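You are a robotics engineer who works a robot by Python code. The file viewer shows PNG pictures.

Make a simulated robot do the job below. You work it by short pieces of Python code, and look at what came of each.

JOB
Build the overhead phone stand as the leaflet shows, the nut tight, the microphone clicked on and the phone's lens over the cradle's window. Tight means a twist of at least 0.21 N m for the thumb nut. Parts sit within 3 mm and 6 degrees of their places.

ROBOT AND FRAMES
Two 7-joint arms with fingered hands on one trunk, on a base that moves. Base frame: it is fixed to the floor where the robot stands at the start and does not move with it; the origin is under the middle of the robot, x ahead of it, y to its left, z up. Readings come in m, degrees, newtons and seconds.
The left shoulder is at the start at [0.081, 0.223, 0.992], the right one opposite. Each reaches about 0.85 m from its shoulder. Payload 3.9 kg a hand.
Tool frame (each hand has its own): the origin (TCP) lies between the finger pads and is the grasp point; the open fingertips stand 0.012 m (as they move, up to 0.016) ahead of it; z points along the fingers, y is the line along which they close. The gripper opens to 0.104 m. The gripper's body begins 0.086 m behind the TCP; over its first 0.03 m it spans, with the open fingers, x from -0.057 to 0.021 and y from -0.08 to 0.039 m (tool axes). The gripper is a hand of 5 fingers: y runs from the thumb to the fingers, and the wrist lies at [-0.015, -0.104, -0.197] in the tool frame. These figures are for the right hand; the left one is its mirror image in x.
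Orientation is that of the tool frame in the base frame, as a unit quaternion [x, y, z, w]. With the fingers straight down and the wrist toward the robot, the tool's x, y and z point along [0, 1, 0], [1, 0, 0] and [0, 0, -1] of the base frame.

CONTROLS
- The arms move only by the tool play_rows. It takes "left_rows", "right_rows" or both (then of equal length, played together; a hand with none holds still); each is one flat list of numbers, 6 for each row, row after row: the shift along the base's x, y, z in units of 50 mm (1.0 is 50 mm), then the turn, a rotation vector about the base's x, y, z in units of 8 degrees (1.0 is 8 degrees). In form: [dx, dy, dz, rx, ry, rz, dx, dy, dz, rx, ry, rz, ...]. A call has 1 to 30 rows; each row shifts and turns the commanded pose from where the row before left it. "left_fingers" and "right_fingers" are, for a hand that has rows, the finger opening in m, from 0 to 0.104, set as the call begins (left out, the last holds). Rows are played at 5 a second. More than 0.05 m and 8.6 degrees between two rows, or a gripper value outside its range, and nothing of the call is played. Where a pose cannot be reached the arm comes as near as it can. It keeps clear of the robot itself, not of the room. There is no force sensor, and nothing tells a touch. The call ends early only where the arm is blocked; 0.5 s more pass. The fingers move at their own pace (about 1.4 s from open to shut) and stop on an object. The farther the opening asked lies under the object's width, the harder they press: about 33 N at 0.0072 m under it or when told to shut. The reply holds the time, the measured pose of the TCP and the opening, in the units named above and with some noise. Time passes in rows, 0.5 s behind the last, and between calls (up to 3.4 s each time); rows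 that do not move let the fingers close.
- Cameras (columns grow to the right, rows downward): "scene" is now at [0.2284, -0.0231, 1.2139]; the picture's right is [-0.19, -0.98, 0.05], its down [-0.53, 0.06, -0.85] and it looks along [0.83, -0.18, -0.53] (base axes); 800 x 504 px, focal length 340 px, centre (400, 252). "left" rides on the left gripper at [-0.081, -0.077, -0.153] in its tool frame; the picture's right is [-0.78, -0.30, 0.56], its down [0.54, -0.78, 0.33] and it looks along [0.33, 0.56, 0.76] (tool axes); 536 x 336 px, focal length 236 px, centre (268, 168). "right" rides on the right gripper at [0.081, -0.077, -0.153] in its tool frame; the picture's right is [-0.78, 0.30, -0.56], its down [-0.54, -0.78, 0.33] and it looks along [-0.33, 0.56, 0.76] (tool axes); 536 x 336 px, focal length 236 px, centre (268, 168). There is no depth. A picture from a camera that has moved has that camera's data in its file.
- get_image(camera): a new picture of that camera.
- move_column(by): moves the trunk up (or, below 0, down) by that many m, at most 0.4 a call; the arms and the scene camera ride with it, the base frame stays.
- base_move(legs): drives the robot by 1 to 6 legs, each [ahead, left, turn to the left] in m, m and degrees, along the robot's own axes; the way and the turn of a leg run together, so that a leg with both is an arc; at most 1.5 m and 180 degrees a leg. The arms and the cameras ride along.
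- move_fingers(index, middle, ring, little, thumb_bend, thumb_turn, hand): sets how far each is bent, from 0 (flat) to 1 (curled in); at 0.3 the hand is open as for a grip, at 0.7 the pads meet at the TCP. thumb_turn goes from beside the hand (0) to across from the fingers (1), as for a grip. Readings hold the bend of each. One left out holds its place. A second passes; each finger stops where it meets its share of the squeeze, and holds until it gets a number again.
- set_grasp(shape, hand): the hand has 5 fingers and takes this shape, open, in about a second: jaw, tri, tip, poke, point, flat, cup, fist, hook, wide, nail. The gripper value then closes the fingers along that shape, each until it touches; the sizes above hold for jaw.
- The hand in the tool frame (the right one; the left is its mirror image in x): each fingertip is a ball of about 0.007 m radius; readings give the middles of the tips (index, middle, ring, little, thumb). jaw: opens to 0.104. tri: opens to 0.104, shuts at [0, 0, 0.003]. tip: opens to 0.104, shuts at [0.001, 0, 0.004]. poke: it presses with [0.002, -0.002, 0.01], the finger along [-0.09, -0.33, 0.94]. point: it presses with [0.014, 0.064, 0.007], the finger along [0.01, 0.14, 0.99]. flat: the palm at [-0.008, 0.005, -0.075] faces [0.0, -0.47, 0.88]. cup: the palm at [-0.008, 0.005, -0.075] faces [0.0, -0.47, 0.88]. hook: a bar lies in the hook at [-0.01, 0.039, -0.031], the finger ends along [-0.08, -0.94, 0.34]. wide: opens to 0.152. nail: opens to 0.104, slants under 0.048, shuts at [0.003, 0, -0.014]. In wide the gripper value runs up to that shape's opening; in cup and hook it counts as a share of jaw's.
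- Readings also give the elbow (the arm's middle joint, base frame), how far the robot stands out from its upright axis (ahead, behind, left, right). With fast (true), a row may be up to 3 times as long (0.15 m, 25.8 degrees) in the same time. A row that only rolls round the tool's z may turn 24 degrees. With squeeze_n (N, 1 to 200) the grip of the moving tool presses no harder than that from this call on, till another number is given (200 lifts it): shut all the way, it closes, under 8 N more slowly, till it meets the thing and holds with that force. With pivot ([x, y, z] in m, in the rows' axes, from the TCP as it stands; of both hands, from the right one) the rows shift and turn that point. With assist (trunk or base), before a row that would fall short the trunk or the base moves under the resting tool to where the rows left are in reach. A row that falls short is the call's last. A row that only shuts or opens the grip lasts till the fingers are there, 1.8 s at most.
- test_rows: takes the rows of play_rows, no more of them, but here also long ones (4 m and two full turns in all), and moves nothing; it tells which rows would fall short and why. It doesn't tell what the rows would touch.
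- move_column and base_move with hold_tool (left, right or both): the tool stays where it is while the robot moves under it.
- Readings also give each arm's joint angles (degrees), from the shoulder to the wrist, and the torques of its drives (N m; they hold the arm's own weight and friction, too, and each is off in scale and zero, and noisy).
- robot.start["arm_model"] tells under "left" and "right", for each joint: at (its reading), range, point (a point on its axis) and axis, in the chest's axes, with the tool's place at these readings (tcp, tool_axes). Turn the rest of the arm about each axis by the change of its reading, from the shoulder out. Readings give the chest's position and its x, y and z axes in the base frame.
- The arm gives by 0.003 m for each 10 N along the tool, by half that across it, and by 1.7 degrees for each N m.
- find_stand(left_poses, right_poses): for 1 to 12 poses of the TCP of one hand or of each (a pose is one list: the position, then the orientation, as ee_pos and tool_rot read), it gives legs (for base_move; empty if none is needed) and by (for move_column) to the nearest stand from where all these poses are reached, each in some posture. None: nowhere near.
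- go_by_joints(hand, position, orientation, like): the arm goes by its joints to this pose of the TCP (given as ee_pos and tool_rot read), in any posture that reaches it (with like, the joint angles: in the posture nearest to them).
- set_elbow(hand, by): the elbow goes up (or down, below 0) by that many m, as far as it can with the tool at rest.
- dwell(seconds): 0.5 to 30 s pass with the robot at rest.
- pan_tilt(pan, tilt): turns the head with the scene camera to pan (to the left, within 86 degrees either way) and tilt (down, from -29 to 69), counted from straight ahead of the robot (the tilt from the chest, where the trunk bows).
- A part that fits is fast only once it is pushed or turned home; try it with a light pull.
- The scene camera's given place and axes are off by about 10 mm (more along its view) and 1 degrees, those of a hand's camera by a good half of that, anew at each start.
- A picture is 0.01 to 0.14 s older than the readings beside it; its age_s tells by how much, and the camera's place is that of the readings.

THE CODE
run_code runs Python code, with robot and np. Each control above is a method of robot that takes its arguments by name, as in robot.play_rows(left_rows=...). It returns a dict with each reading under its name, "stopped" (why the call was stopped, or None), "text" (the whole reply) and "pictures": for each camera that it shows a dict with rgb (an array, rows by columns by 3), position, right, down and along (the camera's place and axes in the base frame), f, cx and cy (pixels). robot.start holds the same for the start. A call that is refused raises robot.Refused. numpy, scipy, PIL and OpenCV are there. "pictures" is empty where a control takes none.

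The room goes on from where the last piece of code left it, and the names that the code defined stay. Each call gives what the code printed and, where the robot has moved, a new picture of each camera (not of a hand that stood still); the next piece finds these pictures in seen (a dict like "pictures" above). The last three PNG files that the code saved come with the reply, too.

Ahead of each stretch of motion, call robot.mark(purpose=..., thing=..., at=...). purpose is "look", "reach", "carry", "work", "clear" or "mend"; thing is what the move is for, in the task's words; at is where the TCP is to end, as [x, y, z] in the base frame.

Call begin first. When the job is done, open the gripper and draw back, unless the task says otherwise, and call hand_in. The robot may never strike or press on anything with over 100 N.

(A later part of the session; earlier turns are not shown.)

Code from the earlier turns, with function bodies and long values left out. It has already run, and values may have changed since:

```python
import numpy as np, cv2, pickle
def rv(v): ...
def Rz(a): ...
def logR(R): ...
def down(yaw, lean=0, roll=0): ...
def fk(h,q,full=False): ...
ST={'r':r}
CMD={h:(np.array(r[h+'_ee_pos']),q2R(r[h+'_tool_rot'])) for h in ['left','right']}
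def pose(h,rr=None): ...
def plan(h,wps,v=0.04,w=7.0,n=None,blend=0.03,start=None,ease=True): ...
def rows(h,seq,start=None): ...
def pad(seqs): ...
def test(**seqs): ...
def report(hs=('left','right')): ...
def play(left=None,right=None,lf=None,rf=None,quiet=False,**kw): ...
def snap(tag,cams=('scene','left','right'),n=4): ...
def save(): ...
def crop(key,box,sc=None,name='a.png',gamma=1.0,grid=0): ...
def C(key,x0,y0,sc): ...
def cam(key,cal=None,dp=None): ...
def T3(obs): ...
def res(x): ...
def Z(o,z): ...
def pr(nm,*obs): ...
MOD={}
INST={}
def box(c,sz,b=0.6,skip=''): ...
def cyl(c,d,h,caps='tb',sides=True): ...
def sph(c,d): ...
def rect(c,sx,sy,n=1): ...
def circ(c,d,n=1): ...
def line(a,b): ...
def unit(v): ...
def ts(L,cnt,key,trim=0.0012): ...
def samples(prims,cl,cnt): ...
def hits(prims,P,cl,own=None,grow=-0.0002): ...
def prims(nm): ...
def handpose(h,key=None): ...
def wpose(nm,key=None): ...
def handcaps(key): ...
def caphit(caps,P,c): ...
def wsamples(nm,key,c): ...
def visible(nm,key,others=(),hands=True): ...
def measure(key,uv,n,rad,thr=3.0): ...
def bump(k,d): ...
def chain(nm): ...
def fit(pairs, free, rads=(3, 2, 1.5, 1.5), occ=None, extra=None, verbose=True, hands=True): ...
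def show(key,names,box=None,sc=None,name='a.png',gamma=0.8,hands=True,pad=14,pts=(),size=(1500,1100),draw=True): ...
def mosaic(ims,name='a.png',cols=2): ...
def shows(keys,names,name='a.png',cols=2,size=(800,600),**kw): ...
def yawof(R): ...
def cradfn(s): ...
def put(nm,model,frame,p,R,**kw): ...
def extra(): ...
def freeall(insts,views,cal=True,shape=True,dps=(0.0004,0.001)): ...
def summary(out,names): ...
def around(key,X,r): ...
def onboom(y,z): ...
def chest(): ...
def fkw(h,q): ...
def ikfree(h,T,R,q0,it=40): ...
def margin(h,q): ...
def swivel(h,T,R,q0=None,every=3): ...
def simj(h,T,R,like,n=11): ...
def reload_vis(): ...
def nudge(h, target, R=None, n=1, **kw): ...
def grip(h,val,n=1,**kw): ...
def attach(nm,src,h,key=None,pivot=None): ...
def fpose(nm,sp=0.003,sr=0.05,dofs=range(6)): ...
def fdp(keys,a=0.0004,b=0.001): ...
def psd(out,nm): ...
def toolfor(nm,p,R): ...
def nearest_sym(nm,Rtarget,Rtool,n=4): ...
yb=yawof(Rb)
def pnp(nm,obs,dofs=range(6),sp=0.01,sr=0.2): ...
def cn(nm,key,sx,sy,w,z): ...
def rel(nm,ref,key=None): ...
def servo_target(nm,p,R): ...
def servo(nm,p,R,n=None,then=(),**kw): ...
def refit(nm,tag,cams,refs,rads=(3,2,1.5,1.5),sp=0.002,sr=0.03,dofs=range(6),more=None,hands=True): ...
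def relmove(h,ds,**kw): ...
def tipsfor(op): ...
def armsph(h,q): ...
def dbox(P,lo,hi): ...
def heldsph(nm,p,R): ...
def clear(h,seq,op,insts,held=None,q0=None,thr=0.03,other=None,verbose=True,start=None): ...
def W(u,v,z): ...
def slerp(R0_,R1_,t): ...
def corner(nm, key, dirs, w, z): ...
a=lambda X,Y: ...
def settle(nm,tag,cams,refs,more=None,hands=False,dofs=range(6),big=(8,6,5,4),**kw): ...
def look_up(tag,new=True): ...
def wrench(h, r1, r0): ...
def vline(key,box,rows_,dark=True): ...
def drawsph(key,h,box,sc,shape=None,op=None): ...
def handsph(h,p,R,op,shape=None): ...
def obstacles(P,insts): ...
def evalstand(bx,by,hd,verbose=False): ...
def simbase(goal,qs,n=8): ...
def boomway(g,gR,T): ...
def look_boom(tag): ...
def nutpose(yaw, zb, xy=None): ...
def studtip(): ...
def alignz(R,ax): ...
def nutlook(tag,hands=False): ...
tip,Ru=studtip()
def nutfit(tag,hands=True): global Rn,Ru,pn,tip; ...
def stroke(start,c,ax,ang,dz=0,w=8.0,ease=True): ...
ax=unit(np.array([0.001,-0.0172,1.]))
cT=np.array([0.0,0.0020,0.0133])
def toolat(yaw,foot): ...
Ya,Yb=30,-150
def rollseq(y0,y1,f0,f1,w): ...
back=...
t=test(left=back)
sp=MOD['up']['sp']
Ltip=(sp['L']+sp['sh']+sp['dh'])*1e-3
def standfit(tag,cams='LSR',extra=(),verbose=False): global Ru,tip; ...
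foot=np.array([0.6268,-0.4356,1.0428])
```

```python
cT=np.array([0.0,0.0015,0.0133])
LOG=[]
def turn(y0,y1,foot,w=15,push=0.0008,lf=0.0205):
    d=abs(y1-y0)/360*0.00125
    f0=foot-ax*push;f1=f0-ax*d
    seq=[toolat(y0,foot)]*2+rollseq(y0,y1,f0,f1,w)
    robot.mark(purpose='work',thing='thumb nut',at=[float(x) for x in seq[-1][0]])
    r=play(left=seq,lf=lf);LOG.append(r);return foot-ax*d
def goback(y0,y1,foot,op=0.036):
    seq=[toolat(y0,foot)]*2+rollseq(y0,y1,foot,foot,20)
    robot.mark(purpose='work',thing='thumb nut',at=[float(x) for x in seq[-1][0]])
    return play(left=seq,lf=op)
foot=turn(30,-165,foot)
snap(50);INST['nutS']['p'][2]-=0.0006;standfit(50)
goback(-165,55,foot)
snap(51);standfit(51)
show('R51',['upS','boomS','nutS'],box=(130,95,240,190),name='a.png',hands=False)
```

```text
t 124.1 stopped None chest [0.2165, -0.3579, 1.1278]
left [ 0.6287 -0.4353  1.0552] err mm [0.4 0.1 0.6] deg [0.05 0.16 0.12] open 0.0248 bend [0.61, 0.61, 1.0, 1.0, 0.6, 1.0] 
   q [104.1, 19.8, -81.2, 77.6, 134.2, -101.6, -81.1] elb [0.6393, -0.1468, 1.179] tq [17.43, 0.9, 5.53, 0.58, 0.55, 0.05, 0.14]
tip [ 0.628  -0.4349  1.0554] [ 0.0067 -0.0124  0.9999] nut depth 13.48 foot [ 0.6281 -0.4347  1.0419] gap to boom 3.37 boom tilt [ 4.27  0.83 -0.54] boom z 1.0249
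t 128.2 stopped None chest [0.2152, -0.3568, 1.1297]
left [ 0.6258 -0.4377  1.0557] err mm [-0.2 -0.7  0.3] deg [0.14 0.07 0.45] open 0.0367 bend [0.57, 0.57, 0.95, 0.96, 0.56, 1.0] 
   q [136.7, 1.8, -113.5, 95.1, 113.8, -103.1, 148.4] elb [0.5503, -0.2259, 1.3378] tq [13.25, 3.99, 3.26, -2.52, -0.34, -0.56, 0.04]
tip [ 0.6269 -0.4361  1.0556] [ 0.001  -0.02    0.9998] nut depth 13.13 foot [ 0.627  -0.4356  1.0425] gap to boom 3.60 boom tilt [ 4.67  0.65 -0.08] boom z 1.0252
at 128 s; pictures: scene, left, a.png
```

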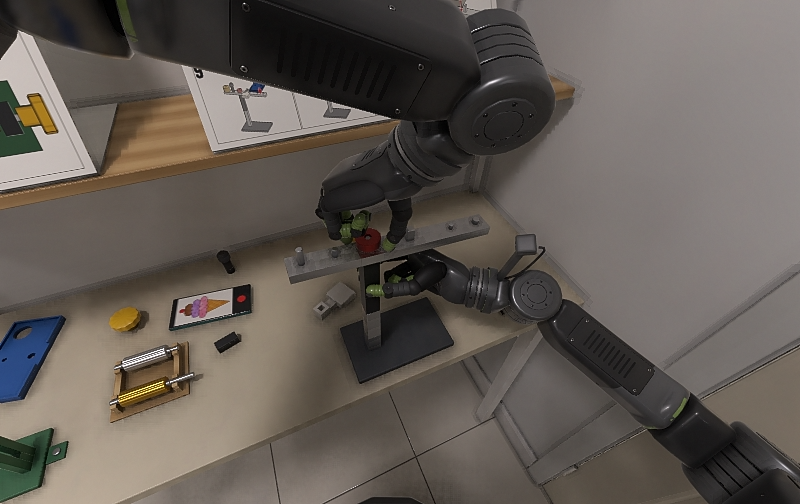

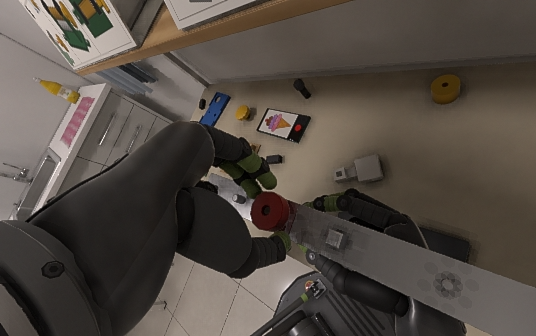

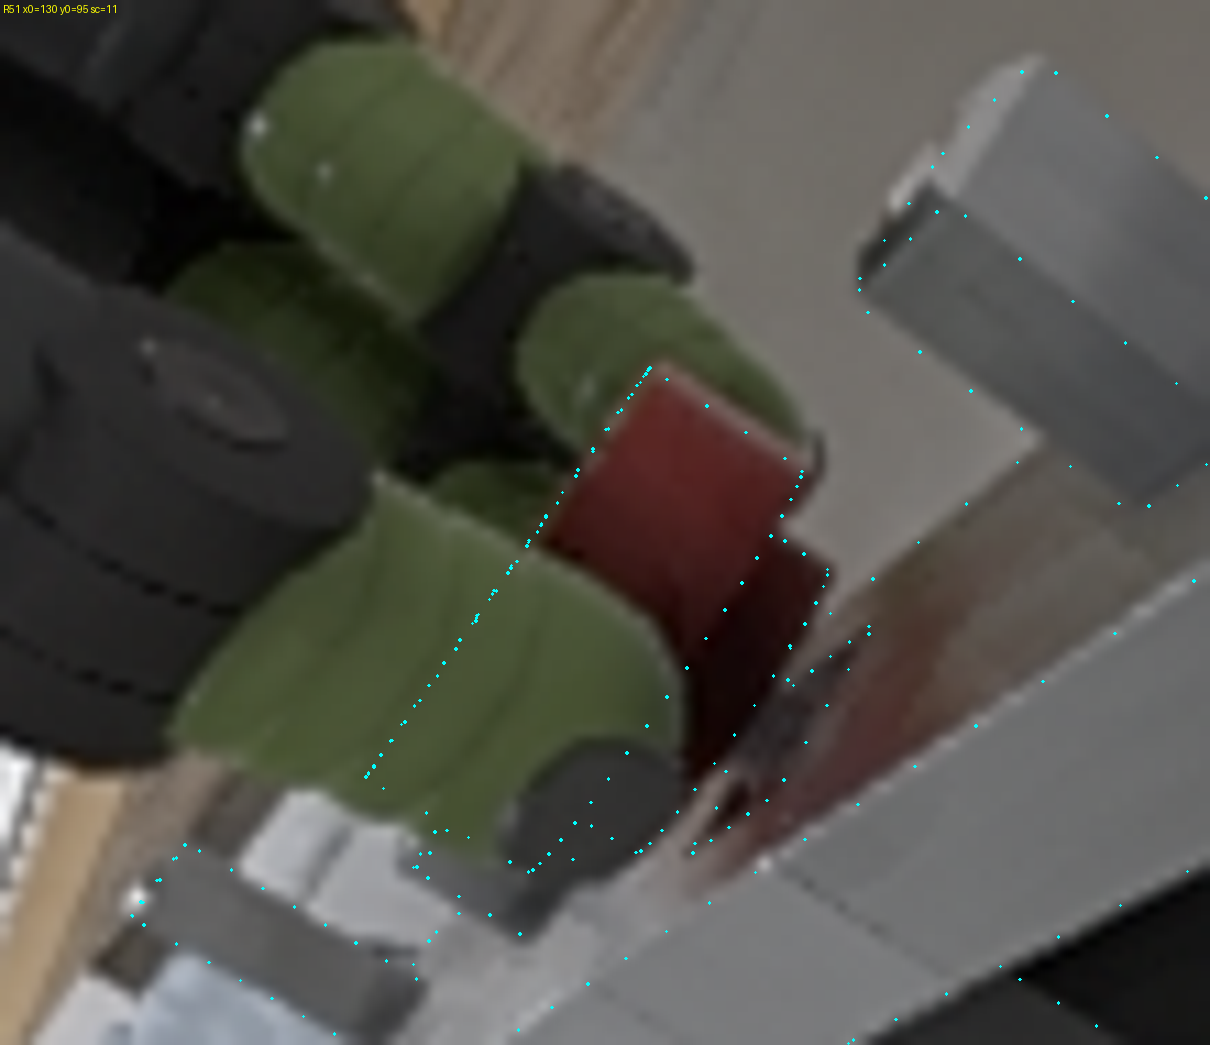

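```python
tag=52
for i in range(2):
    foot=turn(55,-165,foot)
    snap(tag);INST['nutS']['p'][2]-=0.0006;standfit(tag);tag+=1
    goback(-165,55,foot)
    snap(tag);standfit(tag);tag+=1
show('R%d'%(tag-1),['upS','boomS','nutS'],box=(130,95,240,190),name='a.png',hands=False);print(foot,tag)
```

```text
t 132.9 stopped None chest [0.2149, -0.3572, 1.1275]
left [ 0.6288 -0.4355  1.0556] err mm [ 0.5 -0.1  1.7] deg [-0.2   0.21  0.12] open 0.0246 bend [0.62, 0.6, 1.0, 1.0, 0.61, 1.0] 
   q [104.4, 20.1, -81.6, 77.8, 134.5, -101.3, -81.4] elb [0.637, -0.1457, 1.1805] tq [16.48, 0.99, 4.56, -0.11, 0.02, 0.1, 0.02]
tip [ 0.6286 -0.4362  1.0555] [ 0.0106 -0.0212  0.9997] nut depth 14.14 foot [ 0.6288 -0.4361  1.0413] gap to boom 2.69 boom tilt [ 4.64  0.71 -0.32] boom z 1.0249
t 136.9 stopped None chest [0.215, -0.3563, 1.129]
left [ 0.6261 -0.4369  1.0554] err mm [0.1 0.1 0.8] deg [0.03 0.1  0.2 ] open 0.0369 bend [0.56, 0.56, 0.95, 0.96, 0.55, 1.0] 
   q [138.4, 1.2, -115.2, 95.2, 115.2, -101.4, 147.5] elb [0.5441, -0.23, 1.347] tq [12.97, 4.4, 2.81, -2.8, -0.25, -0.65, 0.1]
tip [ 0.627  -0.4359  1.0558] [ 0.0036 -0.0192  0.9998] nut depth 14.09 foot [ 0.6271 -0.4356  1.0418] gap to boom 2.65 boom tilt [ 4.57  0.81 -0.01] boom z 1.0254
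t 141.7 stopped None chest [0.2149, -0.3574, 1.1287]
left [ 0.628  -0.4343  1.0551] err mm [-0.3  1.1  2. ] deg [-0.57 -0.09  0.37] open 0.0238 bend [0.62, 0.61, 1.0, 1.0, 0.61, 1.0] 
   q [104.7, 20.4, -82.7, 78.2, 134.9, -100.2, -82.0] elb [0.6361, -0.1437, 1.1871] tq [16.59, 0.9, 4.75, -0.23, 0.1, 0.02, 0.09]
tip [ 0.6284 -0.4356  1.0556] [ 0.0097 -0.0173  0.9998] nut depth 15.04 foot [ 0.6285 -0.4355  1.0406] gap to boom 1.89 boom tilt [ 4.33  1.09 -0.29] boom z 1.0250
t 145.7 stopped None chest [0.2153, -0.3577, 1.1296]
left [ 0.6252 -0.4363  1.0552] err mm [-0.8  0.7  1.3] deg [-0.22 -0.3   0.56] open 0.0366 bend [0.56, 0.56, 0.95, 0.96, 0.55, 1.0] 
   q [142.1, -0.9, -119.6, 95.4, 118.7, -97.0, 146.0] elb [0.5271, -0.2383, 1.3619] tq [12.87, 4.91, 2.43, -2.96, -0.29, -0.62, 0.11]
tip [ 0.6266 -0.436   1.0558] [ 0.0013 -0.0187  0.9998] nut depth 15.12 foot [ 0.6266 -0.4355  1.0406] gap to boom 1.53 boom tilt [ 4.65  0.83 -0.03] boom z 1.0254
[ 0.6268 -0.4356  1.0406] 56
at 146 s; pictures: scene, a.png
```

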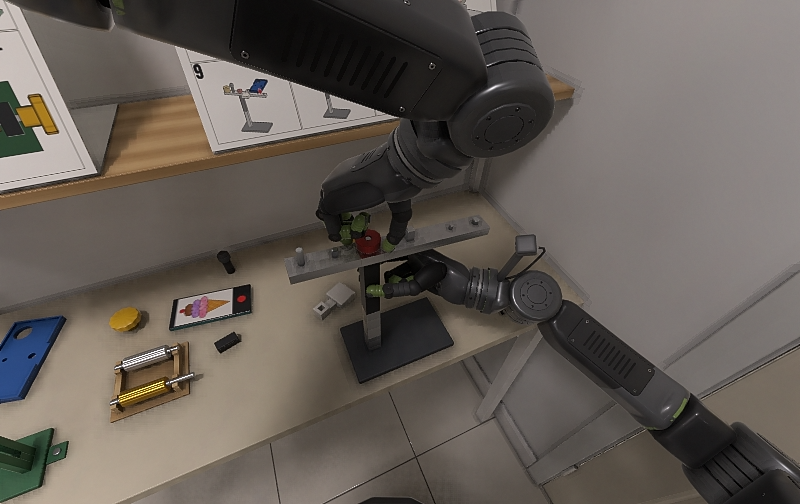

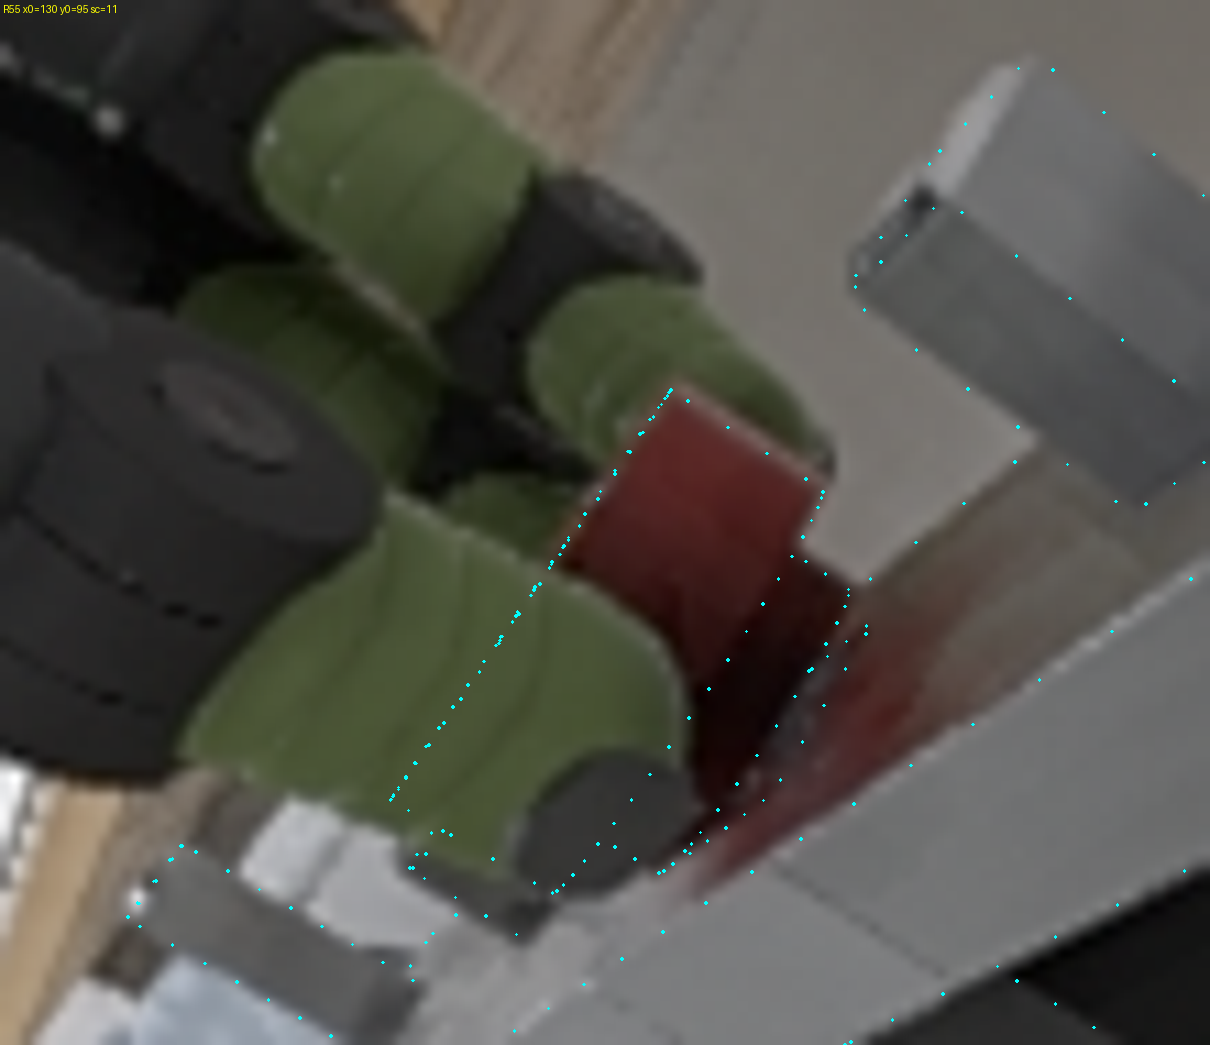

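```python
def turn(y0,y1,foot,w=15,push=0.0006,lf=0.0205,pre=2):
    d=abs(y1-y0)/360*0.0015
    f0=foot-ax*push;f1=f0-ax*d
    seq=[toolat(y0,foot)]*pre+rollseq(y0,y1,f0,f1,w)
    robot.mark(purpose='work',thing='thumb nut',at=[float(x) for x in seq[-1][0]])
    r=play(left=seq,lf=lf);LOG.append(r);return foot-ax*d
foot=turn(55,-165,foot)
snap(tag);INST['nutS']['p'][2]-=0.0009;standfit(tag);tag+=1
goback(-165,50,foot)
snap(tag);standfit(tag);tag+=1
show('R%d'%(tag-1),['upS','boomS','nutS'],box=(130,95,240,190),name='a.png',hands=False);print(foot,tag)
print([r['left_joint torques'][4:] for r in LOG]);print([r['right_joint torques'] for r in LOG])
```

```text
t 150.3 stopped None chest [0.2152, -0.3564, 1.1317]
left [ 0.6287 -0.4342  1.0538] err mm [0.4 1.2 1.4] deg [-0.5   0.    0.44] open 0.0236 bend [0.61, 0.61, 1.0, 1.0, 0.6, 1.0] 
   q [104.8, 20.5, -83.5, 78.2, 135.1, -99.7, -82.4] elb [0.6348, -0.1419, 1.1901] tq [16.67, 1.43, 4.8, -0.34, -0.07, -0.02, -0.01]
tip [ 0.6286 -0.4352  1.0556] [ 0.01   -0.0141  0.9999] nut depth 15.89 foot [ 0.6286 -0.435   1.0397] gap to boom 1.03 boom tilt [ 4.15  1.15 -0.33] boom z 1.0249
t 154.4 stopped None chest [0.2153, -0.3561, 1.1316]
left [ 0.6257 -0.4363  1.0542] err mm [-0.1  0.6  1.2] deg [ 0.25 -0.02  0.59] open 0.0374 bend [0.56, 0.56, 0.95, 0.96, 0.55, 1.0] 
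   q [141.2, 0.8, -117.6, 97.6, 115.2, -96.9, 143.6] elb [0.5332, -0.225, 1.3595] tq [12.78, 4.59, 2.95, -2.64, -0.42, -0.52, 0.05]
tip [ 0.6269 -0.436   1.0554] [ 0.002  -0.0195  0.9998] nut depth 15.53 foot [ 0.6268 -0.4356  1.0399] gap to boom 0.94 boom tilt [ 4.54  1.   -0.07] boom z 1.0252
[ 0.6268 -0.4355  1.0397] 58
[[0.55, 0.05, 0.14], [0.02, 0.1, 0.02], [0.1, 0.02, 0.09], [-0.07, -0.02, -0.01]]
[[10.98, 3.37, 4.91, 4.72, 0.51, 0.32, -0.19], [11.17, 3.73, 5.5, 5.37, 0.62, 0.11, -0.24], [11.73, 3.9, 5.3, 5.25, 0.58, 0.14, -0.25], [11.06, 3.72, 5.36, 5.59, 0.65, 0.04, -0.21]]
at 154 s; pictures: scene, left, a.png
```

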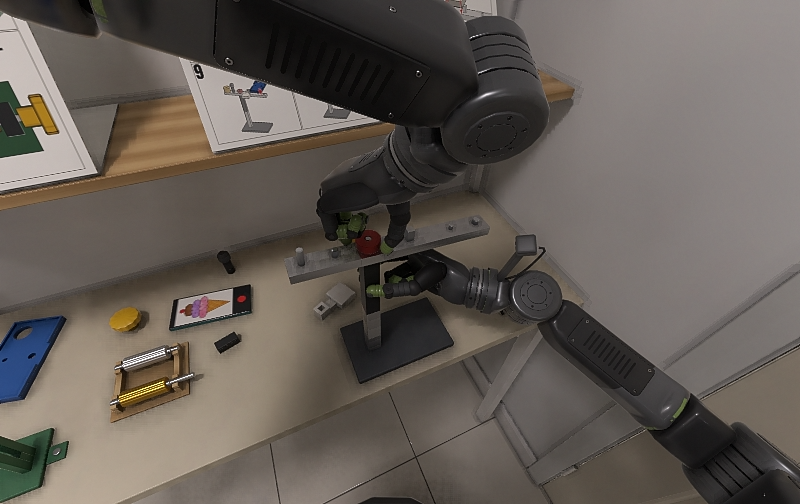

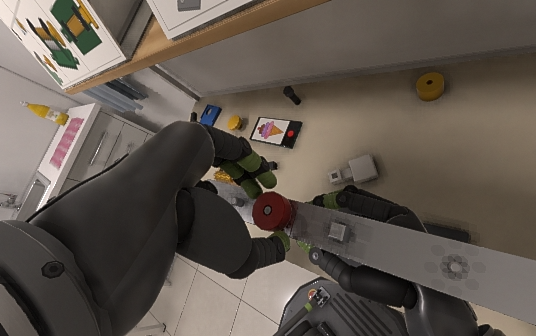

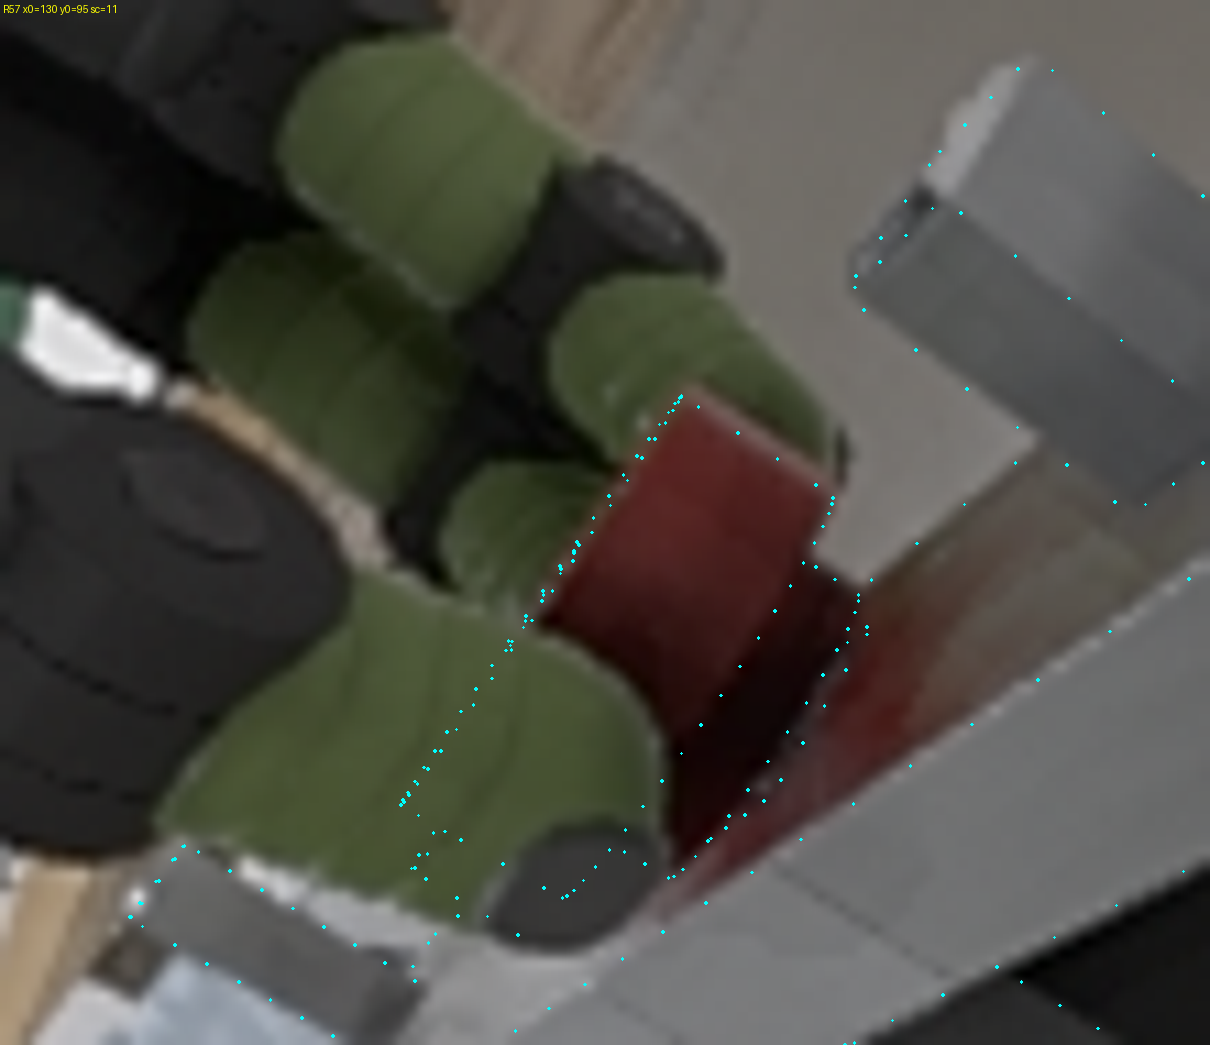

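```python
foot=turn(50,-160,foot,w=12,push=0.0012)
snap(tag);INST['nutS']['p'][2]-=0.0008;standfit(tag);tag+=1
show('R%d'%(tag-1),['upS','boomS','nutS'],box=(130,95,240,190),name='a.png',hands=False);print(foot,tag)
print([r['left_joint torques'][4:] for r in LOG]);print([r['right_joint torques'] for r in LOG]);report(['right'])
```

```text
t 159.8 stopped None chest [0.2161, -0.3554, 1.1275]
left [ 0.628  -0.4353  1.0525] err mm [-0.2 -0.1  1.6] deg [-0.31  0.31  0.37] open 0.0247 bend [0.61, 0.62, 1.0, 1.0, 0.62, 1.0] 
   q [105.7, 22.1, -84.2, 80.0, 135.8, -96.6, -78.5] elb [0.6345, -0.1312, 1.1888] tq [15.48, 1.73, 5.03, 0.27, 0.08, -0.07, -0.02]
tip [ 0.6285 -0.4344  1.0559] [ 0.0099 -0.0079  0.9999] nut depth 16.82 foot [ 0.6282 -0.4345  1.039 ] gap to boom -0.22 boom tilt [ 3.32  1.94 -0.19] boom z 1.0256
[ 0.6268 -0.4355  1.0388] 59
[[0.55, 0.05, 0.14], [0.02, 0.1, 0.02], [0.1, 0.02, 0.09], [-0.07, -0.02, -0.01], [0.08, -0.07, -0.02]]
[[10.98, 3.37, 4.91, 4.72, 0.51, 0.32, -0.19], [11.17, 3.73, 5.5, 5.37, 0.62, 0.11, -0.24], [11.73, 3.9, 5.3, 5.25, 0.58, 0.14, -0.25], [11.06, 3.72, 5.36, 5.59, 0.65, 0.04, -0.21], [11.37, 3.42, 5.32, 4.88, 0.54, 0.17, -0.2]]
t 159.8 stopped None chest [0.2161, -0.3554, 1.1275]
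right [ 0.6263 -0.4341  0.9715] err mm [-0.3  1.  -3.6] deg [ 0.12 -0.11 -0.  ] open 0.0171 bend [0.63, 0.64, 1.0, 1.0, 0.63, 1.0] 
   q [36.9, 35.9, -46.2, 108.5, 115.0, -30.4, 26.6] elb [0.2956, -0.8023, 0.8999] tq [11.37, 3.42, 5.32, 4.88, 0.54, 0.17, -0.2]
at 160 s; pictures: scene, left, a.png
```

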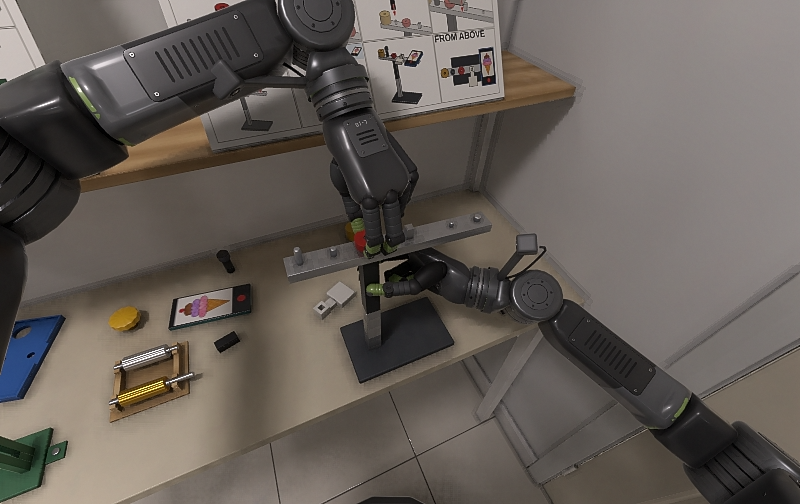

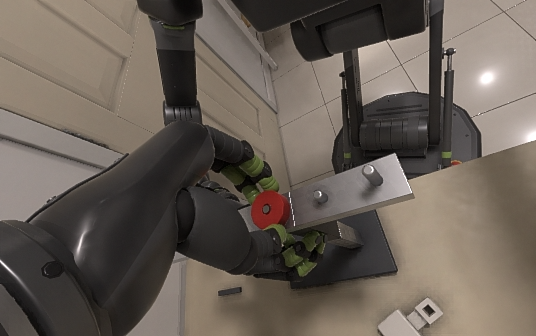

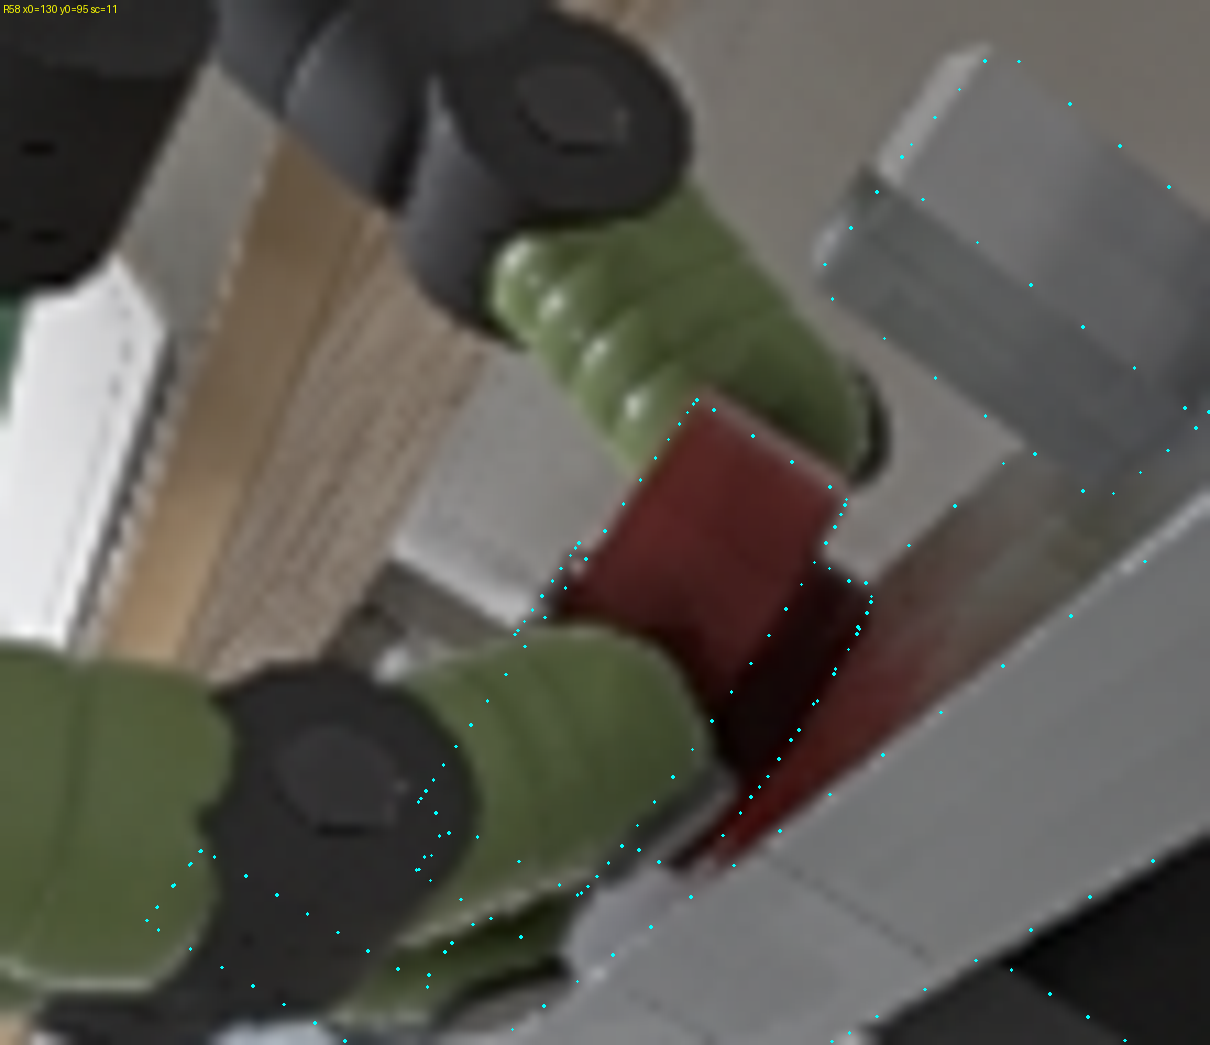

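```python
def boomfit(tag,cams='LSR'):
    best=None;R0=INST['boomS']['R'].copy();p0_=INST['boomS']['p'].copy()
    settle('boomS',tag,cams,['base','lpS','upS','nutS'],hands=True,big=(10,8,6,4))
    return standfit(tag,cams,verbose=True)
boomfit(58)
goback(-160,50,foot)
snap(tag);boomfit(tag);tag+=1
show('R%d'%(tag-1),['upS','boomS','nutS'],box=(110,40,380,230),name='a.png',hands=False);print(foot,tag)
```

```text
boomS@L58:81/0.27 base@L58:73/0.23 lpS@L58:38/0.12 upS@L58:32/0.30 nutS@L58:54/0.20 boomS@S58:149/0.18 base@S58:146/0.13 lpS@S58:43/0.26 upS@S58:62/0.21 nutS@S58:23/0.29 boomS@R58:84/0.24 base@R58:19/0.25 lpS@R58:28/0.11 upS@R58:40/0.19 nutS@R58:34/0.36
boomS d [ 0.03 -0.06  0.02  0.01 -0.21 -0.01] sd [0.13 0.13 0.12 0.07 0.32 0.08]
total change mm [ 1.43 -0.09 -0.92] deg [-1.15 -1.03 -1.22]
base@L58:73/0.24 lpS@L58:38/0.11 upS@L58:33/0.30 boomS@L58:81/0.25 nutS@L58:54/0.25 base@S58:146/0.13 lpS@S58:43/0.26 upS@S58:62/0.20 boomS@S58:150/0.18 nutS@S58:23/0.27 base@R58:19/0.25 lpS@R58:28/0.13 upS@R58:38/0.15 boomS@R58:84/0.22 nutS@R58:35/0.24
tip [ 0.6284 -0.4343  1.0557] [ 0.0102 -0.0069  0.9999] nut depth 16.82 foot [ 0.6283 -0.4347  1.0389] gap to boom 0.64 boom tilt [ 2.32  0.72 -1.4 ] boom z 1.0246
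t 162.9 stopped None chest [0.2139, -0.3572, 1.1297]
left [ 0.6248 -0.4359  1.0533] err mm [-1.   1.   1.2] deg [-0.05 -0.16  0.48] open 0.0347 bend [0.56, 0.56, 0.95, 0.96, 0.58, 1.0] 
   q [140.7, 1.2, -117.1, 97.8, 114.7, -97.2, 143.8] elb [0.5338, -0.2241, 1.3574] tq [12.61, 4.36, 2.75, -2.82, -0.32, -0.58, 0.12]
boomS@L59:85/0.32 base@L59:8/0.56 upS@L59:7/0.55 nutS@L59:66/0.47 boomS@S59:127/0.18 base@S59:146/0.12 lpS@S59:45/0.21 upS@S59:58/0.27 nutS@S59:33/0.56 boomS@R59:88/0.37 base@R59:19/0.25 lpS@R59:16/0.29 upS@R59:36/0.17 nutS@R59:33/0.31
boomS d [ 1.3  -0.22 -0.48  0.   -0.4   0.09] sd [0.16 0.15 0.14 0.08 0.36 0.08]
total change mm [-0.89 -0.7   0.27] deg [ 0.55 -0.08  0.38]
base@L59:9/0.27 upS@L59:7/0.56 boomS@L59:84/0.29 nutS@L59:66/0.33 base@S59:146/0.11 lpS@S59:44/0.20 upS@S59:58/0.20 boomS@S59:127/0.18 nutS@S59:32/0.20 base@R59:20/0.28 lpS@R59:15/0.14 upS@R59:37/0.10 boomS@R59:90/0.37 nutS@R59:40/0.36
tip [ 0.6273 -0.4354  1.0555] [ 0.0042 -0.0138  0.9999] nut depth 16.55 foot [ 0.627  -0.4355  1.039 ] gap to boom 0.30 boom tilt [ 2.89  0.74 -1.03] boom z 1.0250
[ 0.6268 -0.4355  1.0388] 60
at 163 s; pictures: scene, left, a.png
```

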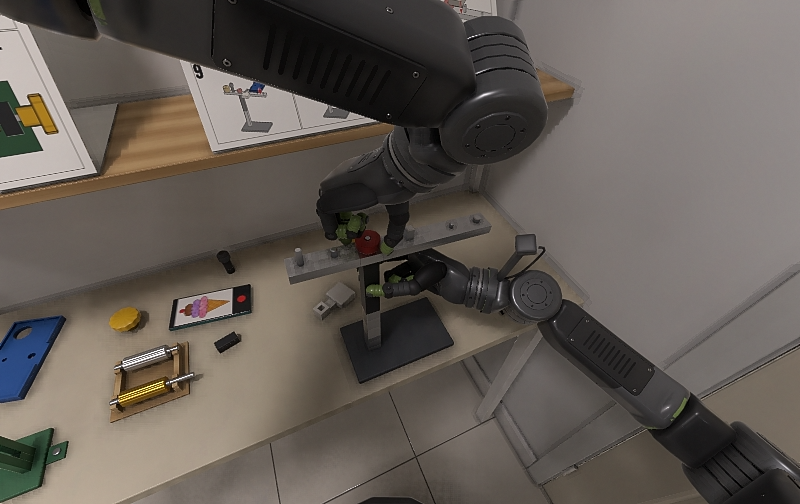

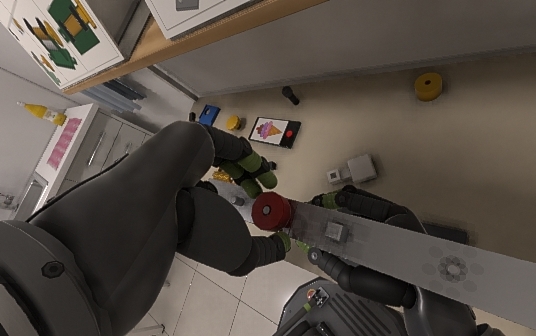

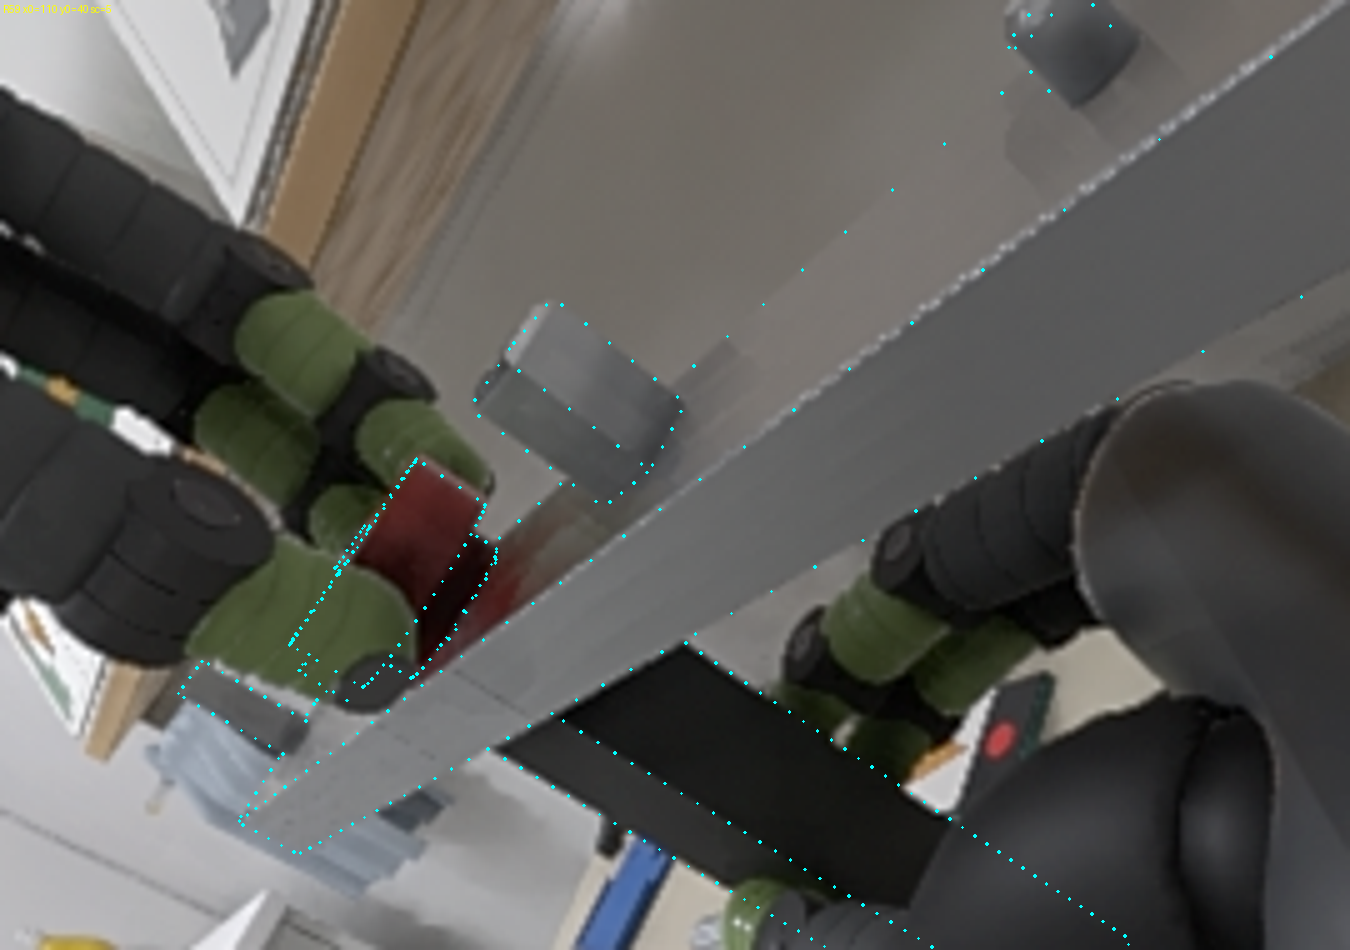

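```python
def tq():
    r=ST['r'];p,R=pose('left');print('tq7 %.2f'%r['left_joint torques'][6],'yaw lag %.2f'%np.degrees(logR(R@CMD['left'][1].T))[2],'right',r['right_joint torques'],np.degrees(logR(pose('right')[1]@CMD['right'][1].T)).round(2))
t_,R_,pts_,axs_=fkw('left',ST['r']['left_joint angles'])[:4] if len(fkw('left',ST['r']['left_joint angles']))>=4 else (0,0,0,0)
print('axis7',axs_[6] if not np.isscalar(axs_) else None)
foot=turn(50,-70,foot,w=12,push=0.0012);tq()
snap(tag);boomfit(tag);tag+=1
show('R%d'%(tag-1),['upS','boomS','nutS'],box=(110,40,380,230),name='a.png',hands=False);print(foot,tag)
```

```text
axis7 None
t 166.1 stopped None chest [0.2147, -0.356, 1.1294]
left [ 0.6272 -0.4336  1.0525] err mm [0.9 0.7 2.1] deg [ 0.18 -0.09  0.51] open 0.024 bend [0.61, 0.6, 1.0, 1.0, 0.62, 1.0] 
   q [127.1, 38.5, -103.7, 116.8, 100.2, -52.6, 26.0] elb [0.5847, -0.0319, 1.2681] tq [12.6, 0.01, 5.48, -2.03, -0.16, 0.45, 0.01]
tq7 0.01 yaw lag 0.51 right [11.65, 2.61, 4.92, 5.21, 0.41, 0.38, -0.18] [ 0.06 -0.05 -0.06]
boomS@L60:118/0.26 base@L60:103/0.33 lpS@L60:39/0.23 upS@L60:54/0.46 nutS@L60:52/0.89 boomS@S60:154/0.22 base@S60:149/0.11 lpS@S60:42/0.29 upS@S60:67/0.26 nutS@S60:44/0.27 boomS@R60:102/0.27 base@R60:19/0.20 lpS@R60:28/0.22 upS@R60:36/0.47 nutS@R60:39/0.75
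boomS d [-0.45 -0.75 -0.28  0.08 -0.19  0.15] sd [0.16 0.13 0.14 0.07 0.3  0.08]
total change mm [ 1.4   0.63 -0.28] deg [-1.32 -0.32 -0.62]
base@L60:104/0.24 lpS@L60:41/0.15 upS@L60:53/0.15 boomS@L60:118/0.26 nutS@L60:53/0.27 base@S60:149/0.12 lpS@S60:43/0.26 upS@S60:66/0.22 boomS@S60:151/0.23 nutS@S60:46/0.29 base@R60:19/0.19 lpS@R60:28/0.22 upS@R60:34/0.11 boomS@R60:106/0.28 nutS@R60:34/0.44
tip [ 0.6287 -0.4349  1.0556] [ 0.0094 -0.0141  0.9999] nut depth 16.47 foot [ 0.6284 -0.4346  1.0392] gap to boom 0.79 boom tilt [ 1.63  0.31 -1.63] boom z 1.0247
[ 0.6268 -0.4355  1.0383] 61
at 166 s; pictures: scene, left, a.png
```

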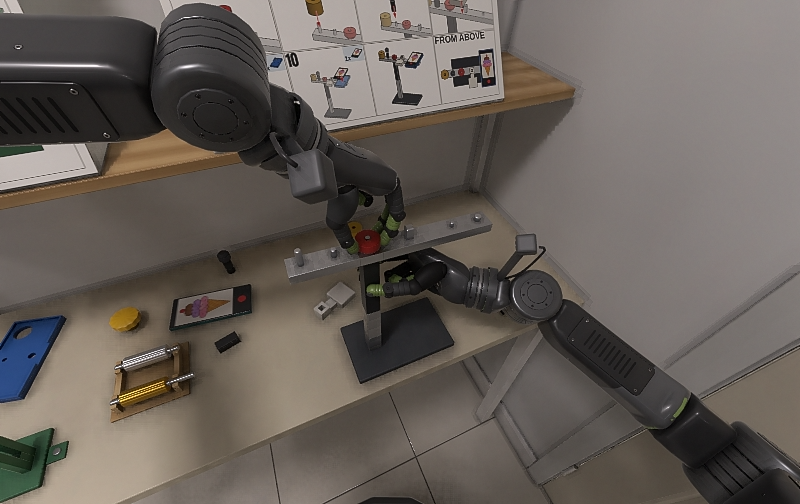

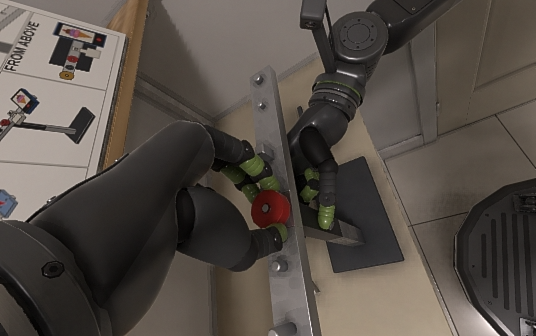

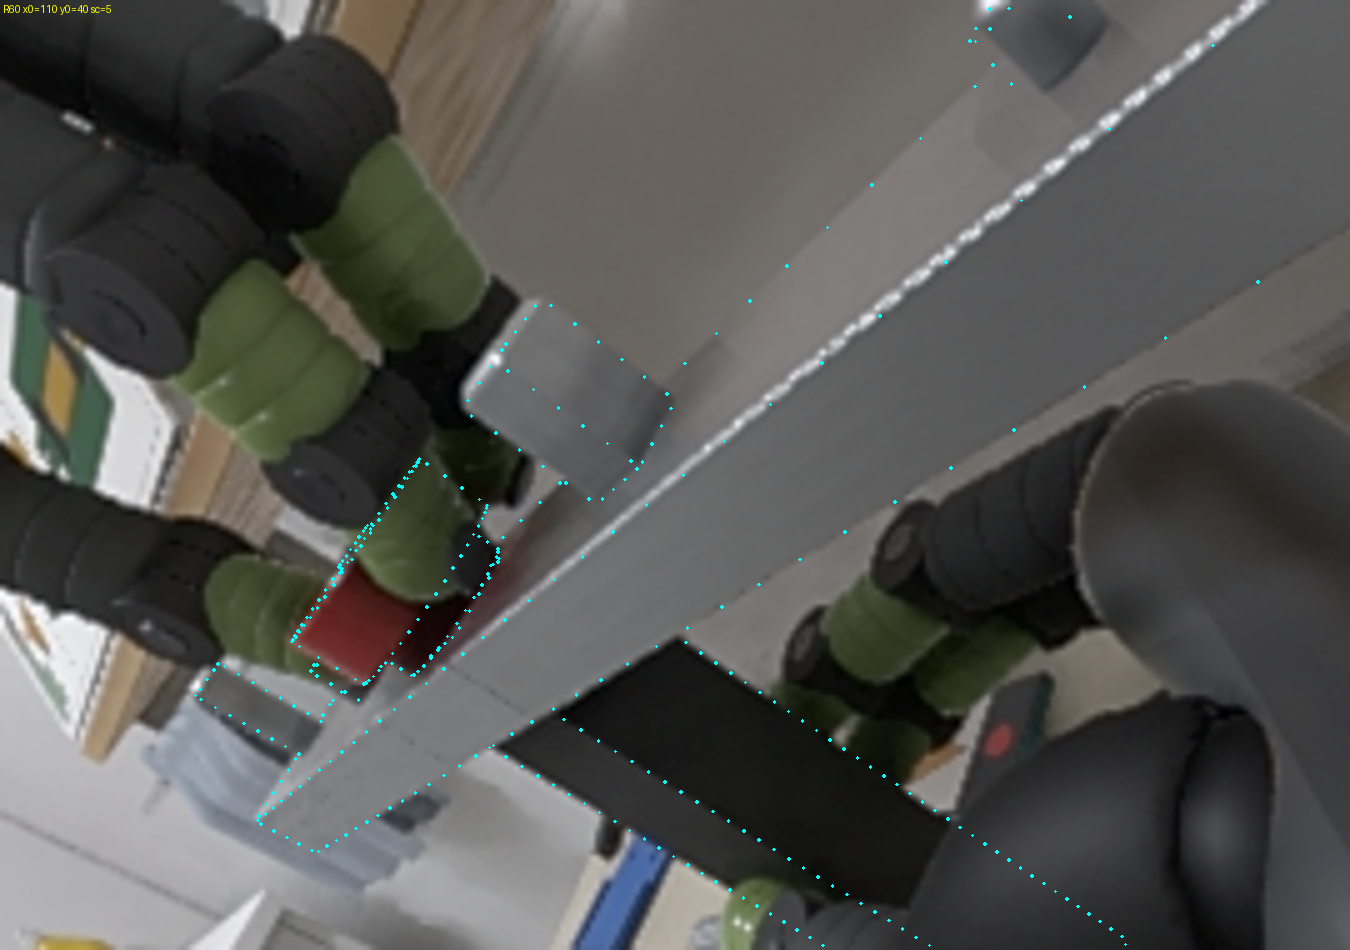

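```python
def turnon(y0,y1,foot,w=10,push=0.0012):
    d=abs(y1-y0)/360*0.0015
    f0=foot-ax*push;f1=f0-ax*d
    seq=rollseq(y0,y1,f0,f1,w)
    robot.mark(purpose='work',thing='thumb nut',at=[float(x) for x in seq[-1][0]])
    r=play(left=seq);LOG.append(r);tq();return foot-ax*d
pc_,Rc_=chest();t_,R_,pts_,axs_=fk('left',ST['r']['left_joint angles'],True);print('axis7',Rc_@axs_[6],'offset',np.cross(axs_[6],t_-pts_[6]))
foot=turnon(-70,-130,foot)
snap(tag);boomfit(tag);tag+=1
show('R%d'%(tag-1),['upS','boomS','nutS'],box=(110,40,380,230),name='a.png',hands=False);print(foot,tag)
```

```text
axis7 [-0.2139  0.5476  0.8089] offset [-0.022  -0.0308  0.0067]
t 168.0 stopped None chest [0.2159, -0.3566, 1.1286]
left [ 0.6281 -0.4318  1.0526] err mm [0.3 2.8 2.4] deg [ 0.1  -0.09  0.48] open 0.0238 bend [0.61, 0.61, 1.0, 1.0, 0.62, 1.0] 
   q [108.4, 31.9, -86.8, 93.1, 131.0, -77.2, -51.8] elb [0.6238, -0.0756, 1.196] tq [16.21, 0.72, 5.6, -0.15, 0.32, 0.2, 0.11]
tq7 0.11 yaw lag 0.48 right [12.25, 3.38, 5.05, 5.1, 0.38, 0.45, -0.13] [ 0.12 -0.11 -0.  ]
boomS@L61:82/0.29 base@L61:74/0.27 upS@L61:8/0.52 nutS@L61:51/0.41 boomS@S61:148/0.18 base@S61:149/0.13 lpS@S61:42/0.30 upS@S61:66/0.23 nutS@S61:44/0.47 boomS@R61:87/0.25 base@R61:19/0.19 lpS@R61:29/0.50 upS@R61:34/0.19 nutS@R61:28/0.36
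boomS d [ 0.13 -0.78  0.06  0.04 -0.57 -0.05] sd [0.14 0.14 0.14 0.07 0.32 0.08]
total change mm [-0.1   0.47 -0.28] deg [-1.01  0.63 -0.25]
base@L61:75/0.20 upS@L61:10/0.24 boomS@L61:83/0.30 nutS@L61:52/0.21 base@S61:149/0.12 lpS@S61:43/0.24 upS@S61:68/0.19 boomS@S61:148/0.19 nutS@S61:42/0.17 base@R61:19/0.20 lpS@R61:28/0.20 upS@R61:35/0.14 boomS@R61:89/0.25 nutS@R61:31/0.13
tip [ 0.6283 -0.4339  1.0551] [ 0.0072 -0.0068  1.    ] nut depth 16.91 foot [ 0.6284 -0.4339  1.0382] gap to boom 0.52 boom tilt [ 0.54  0.44 -1.86] boom z 1.0240
[ 0.6268 -0.4355  1.0381] 62
at 168 s; pictures: scene, left, a.png
```

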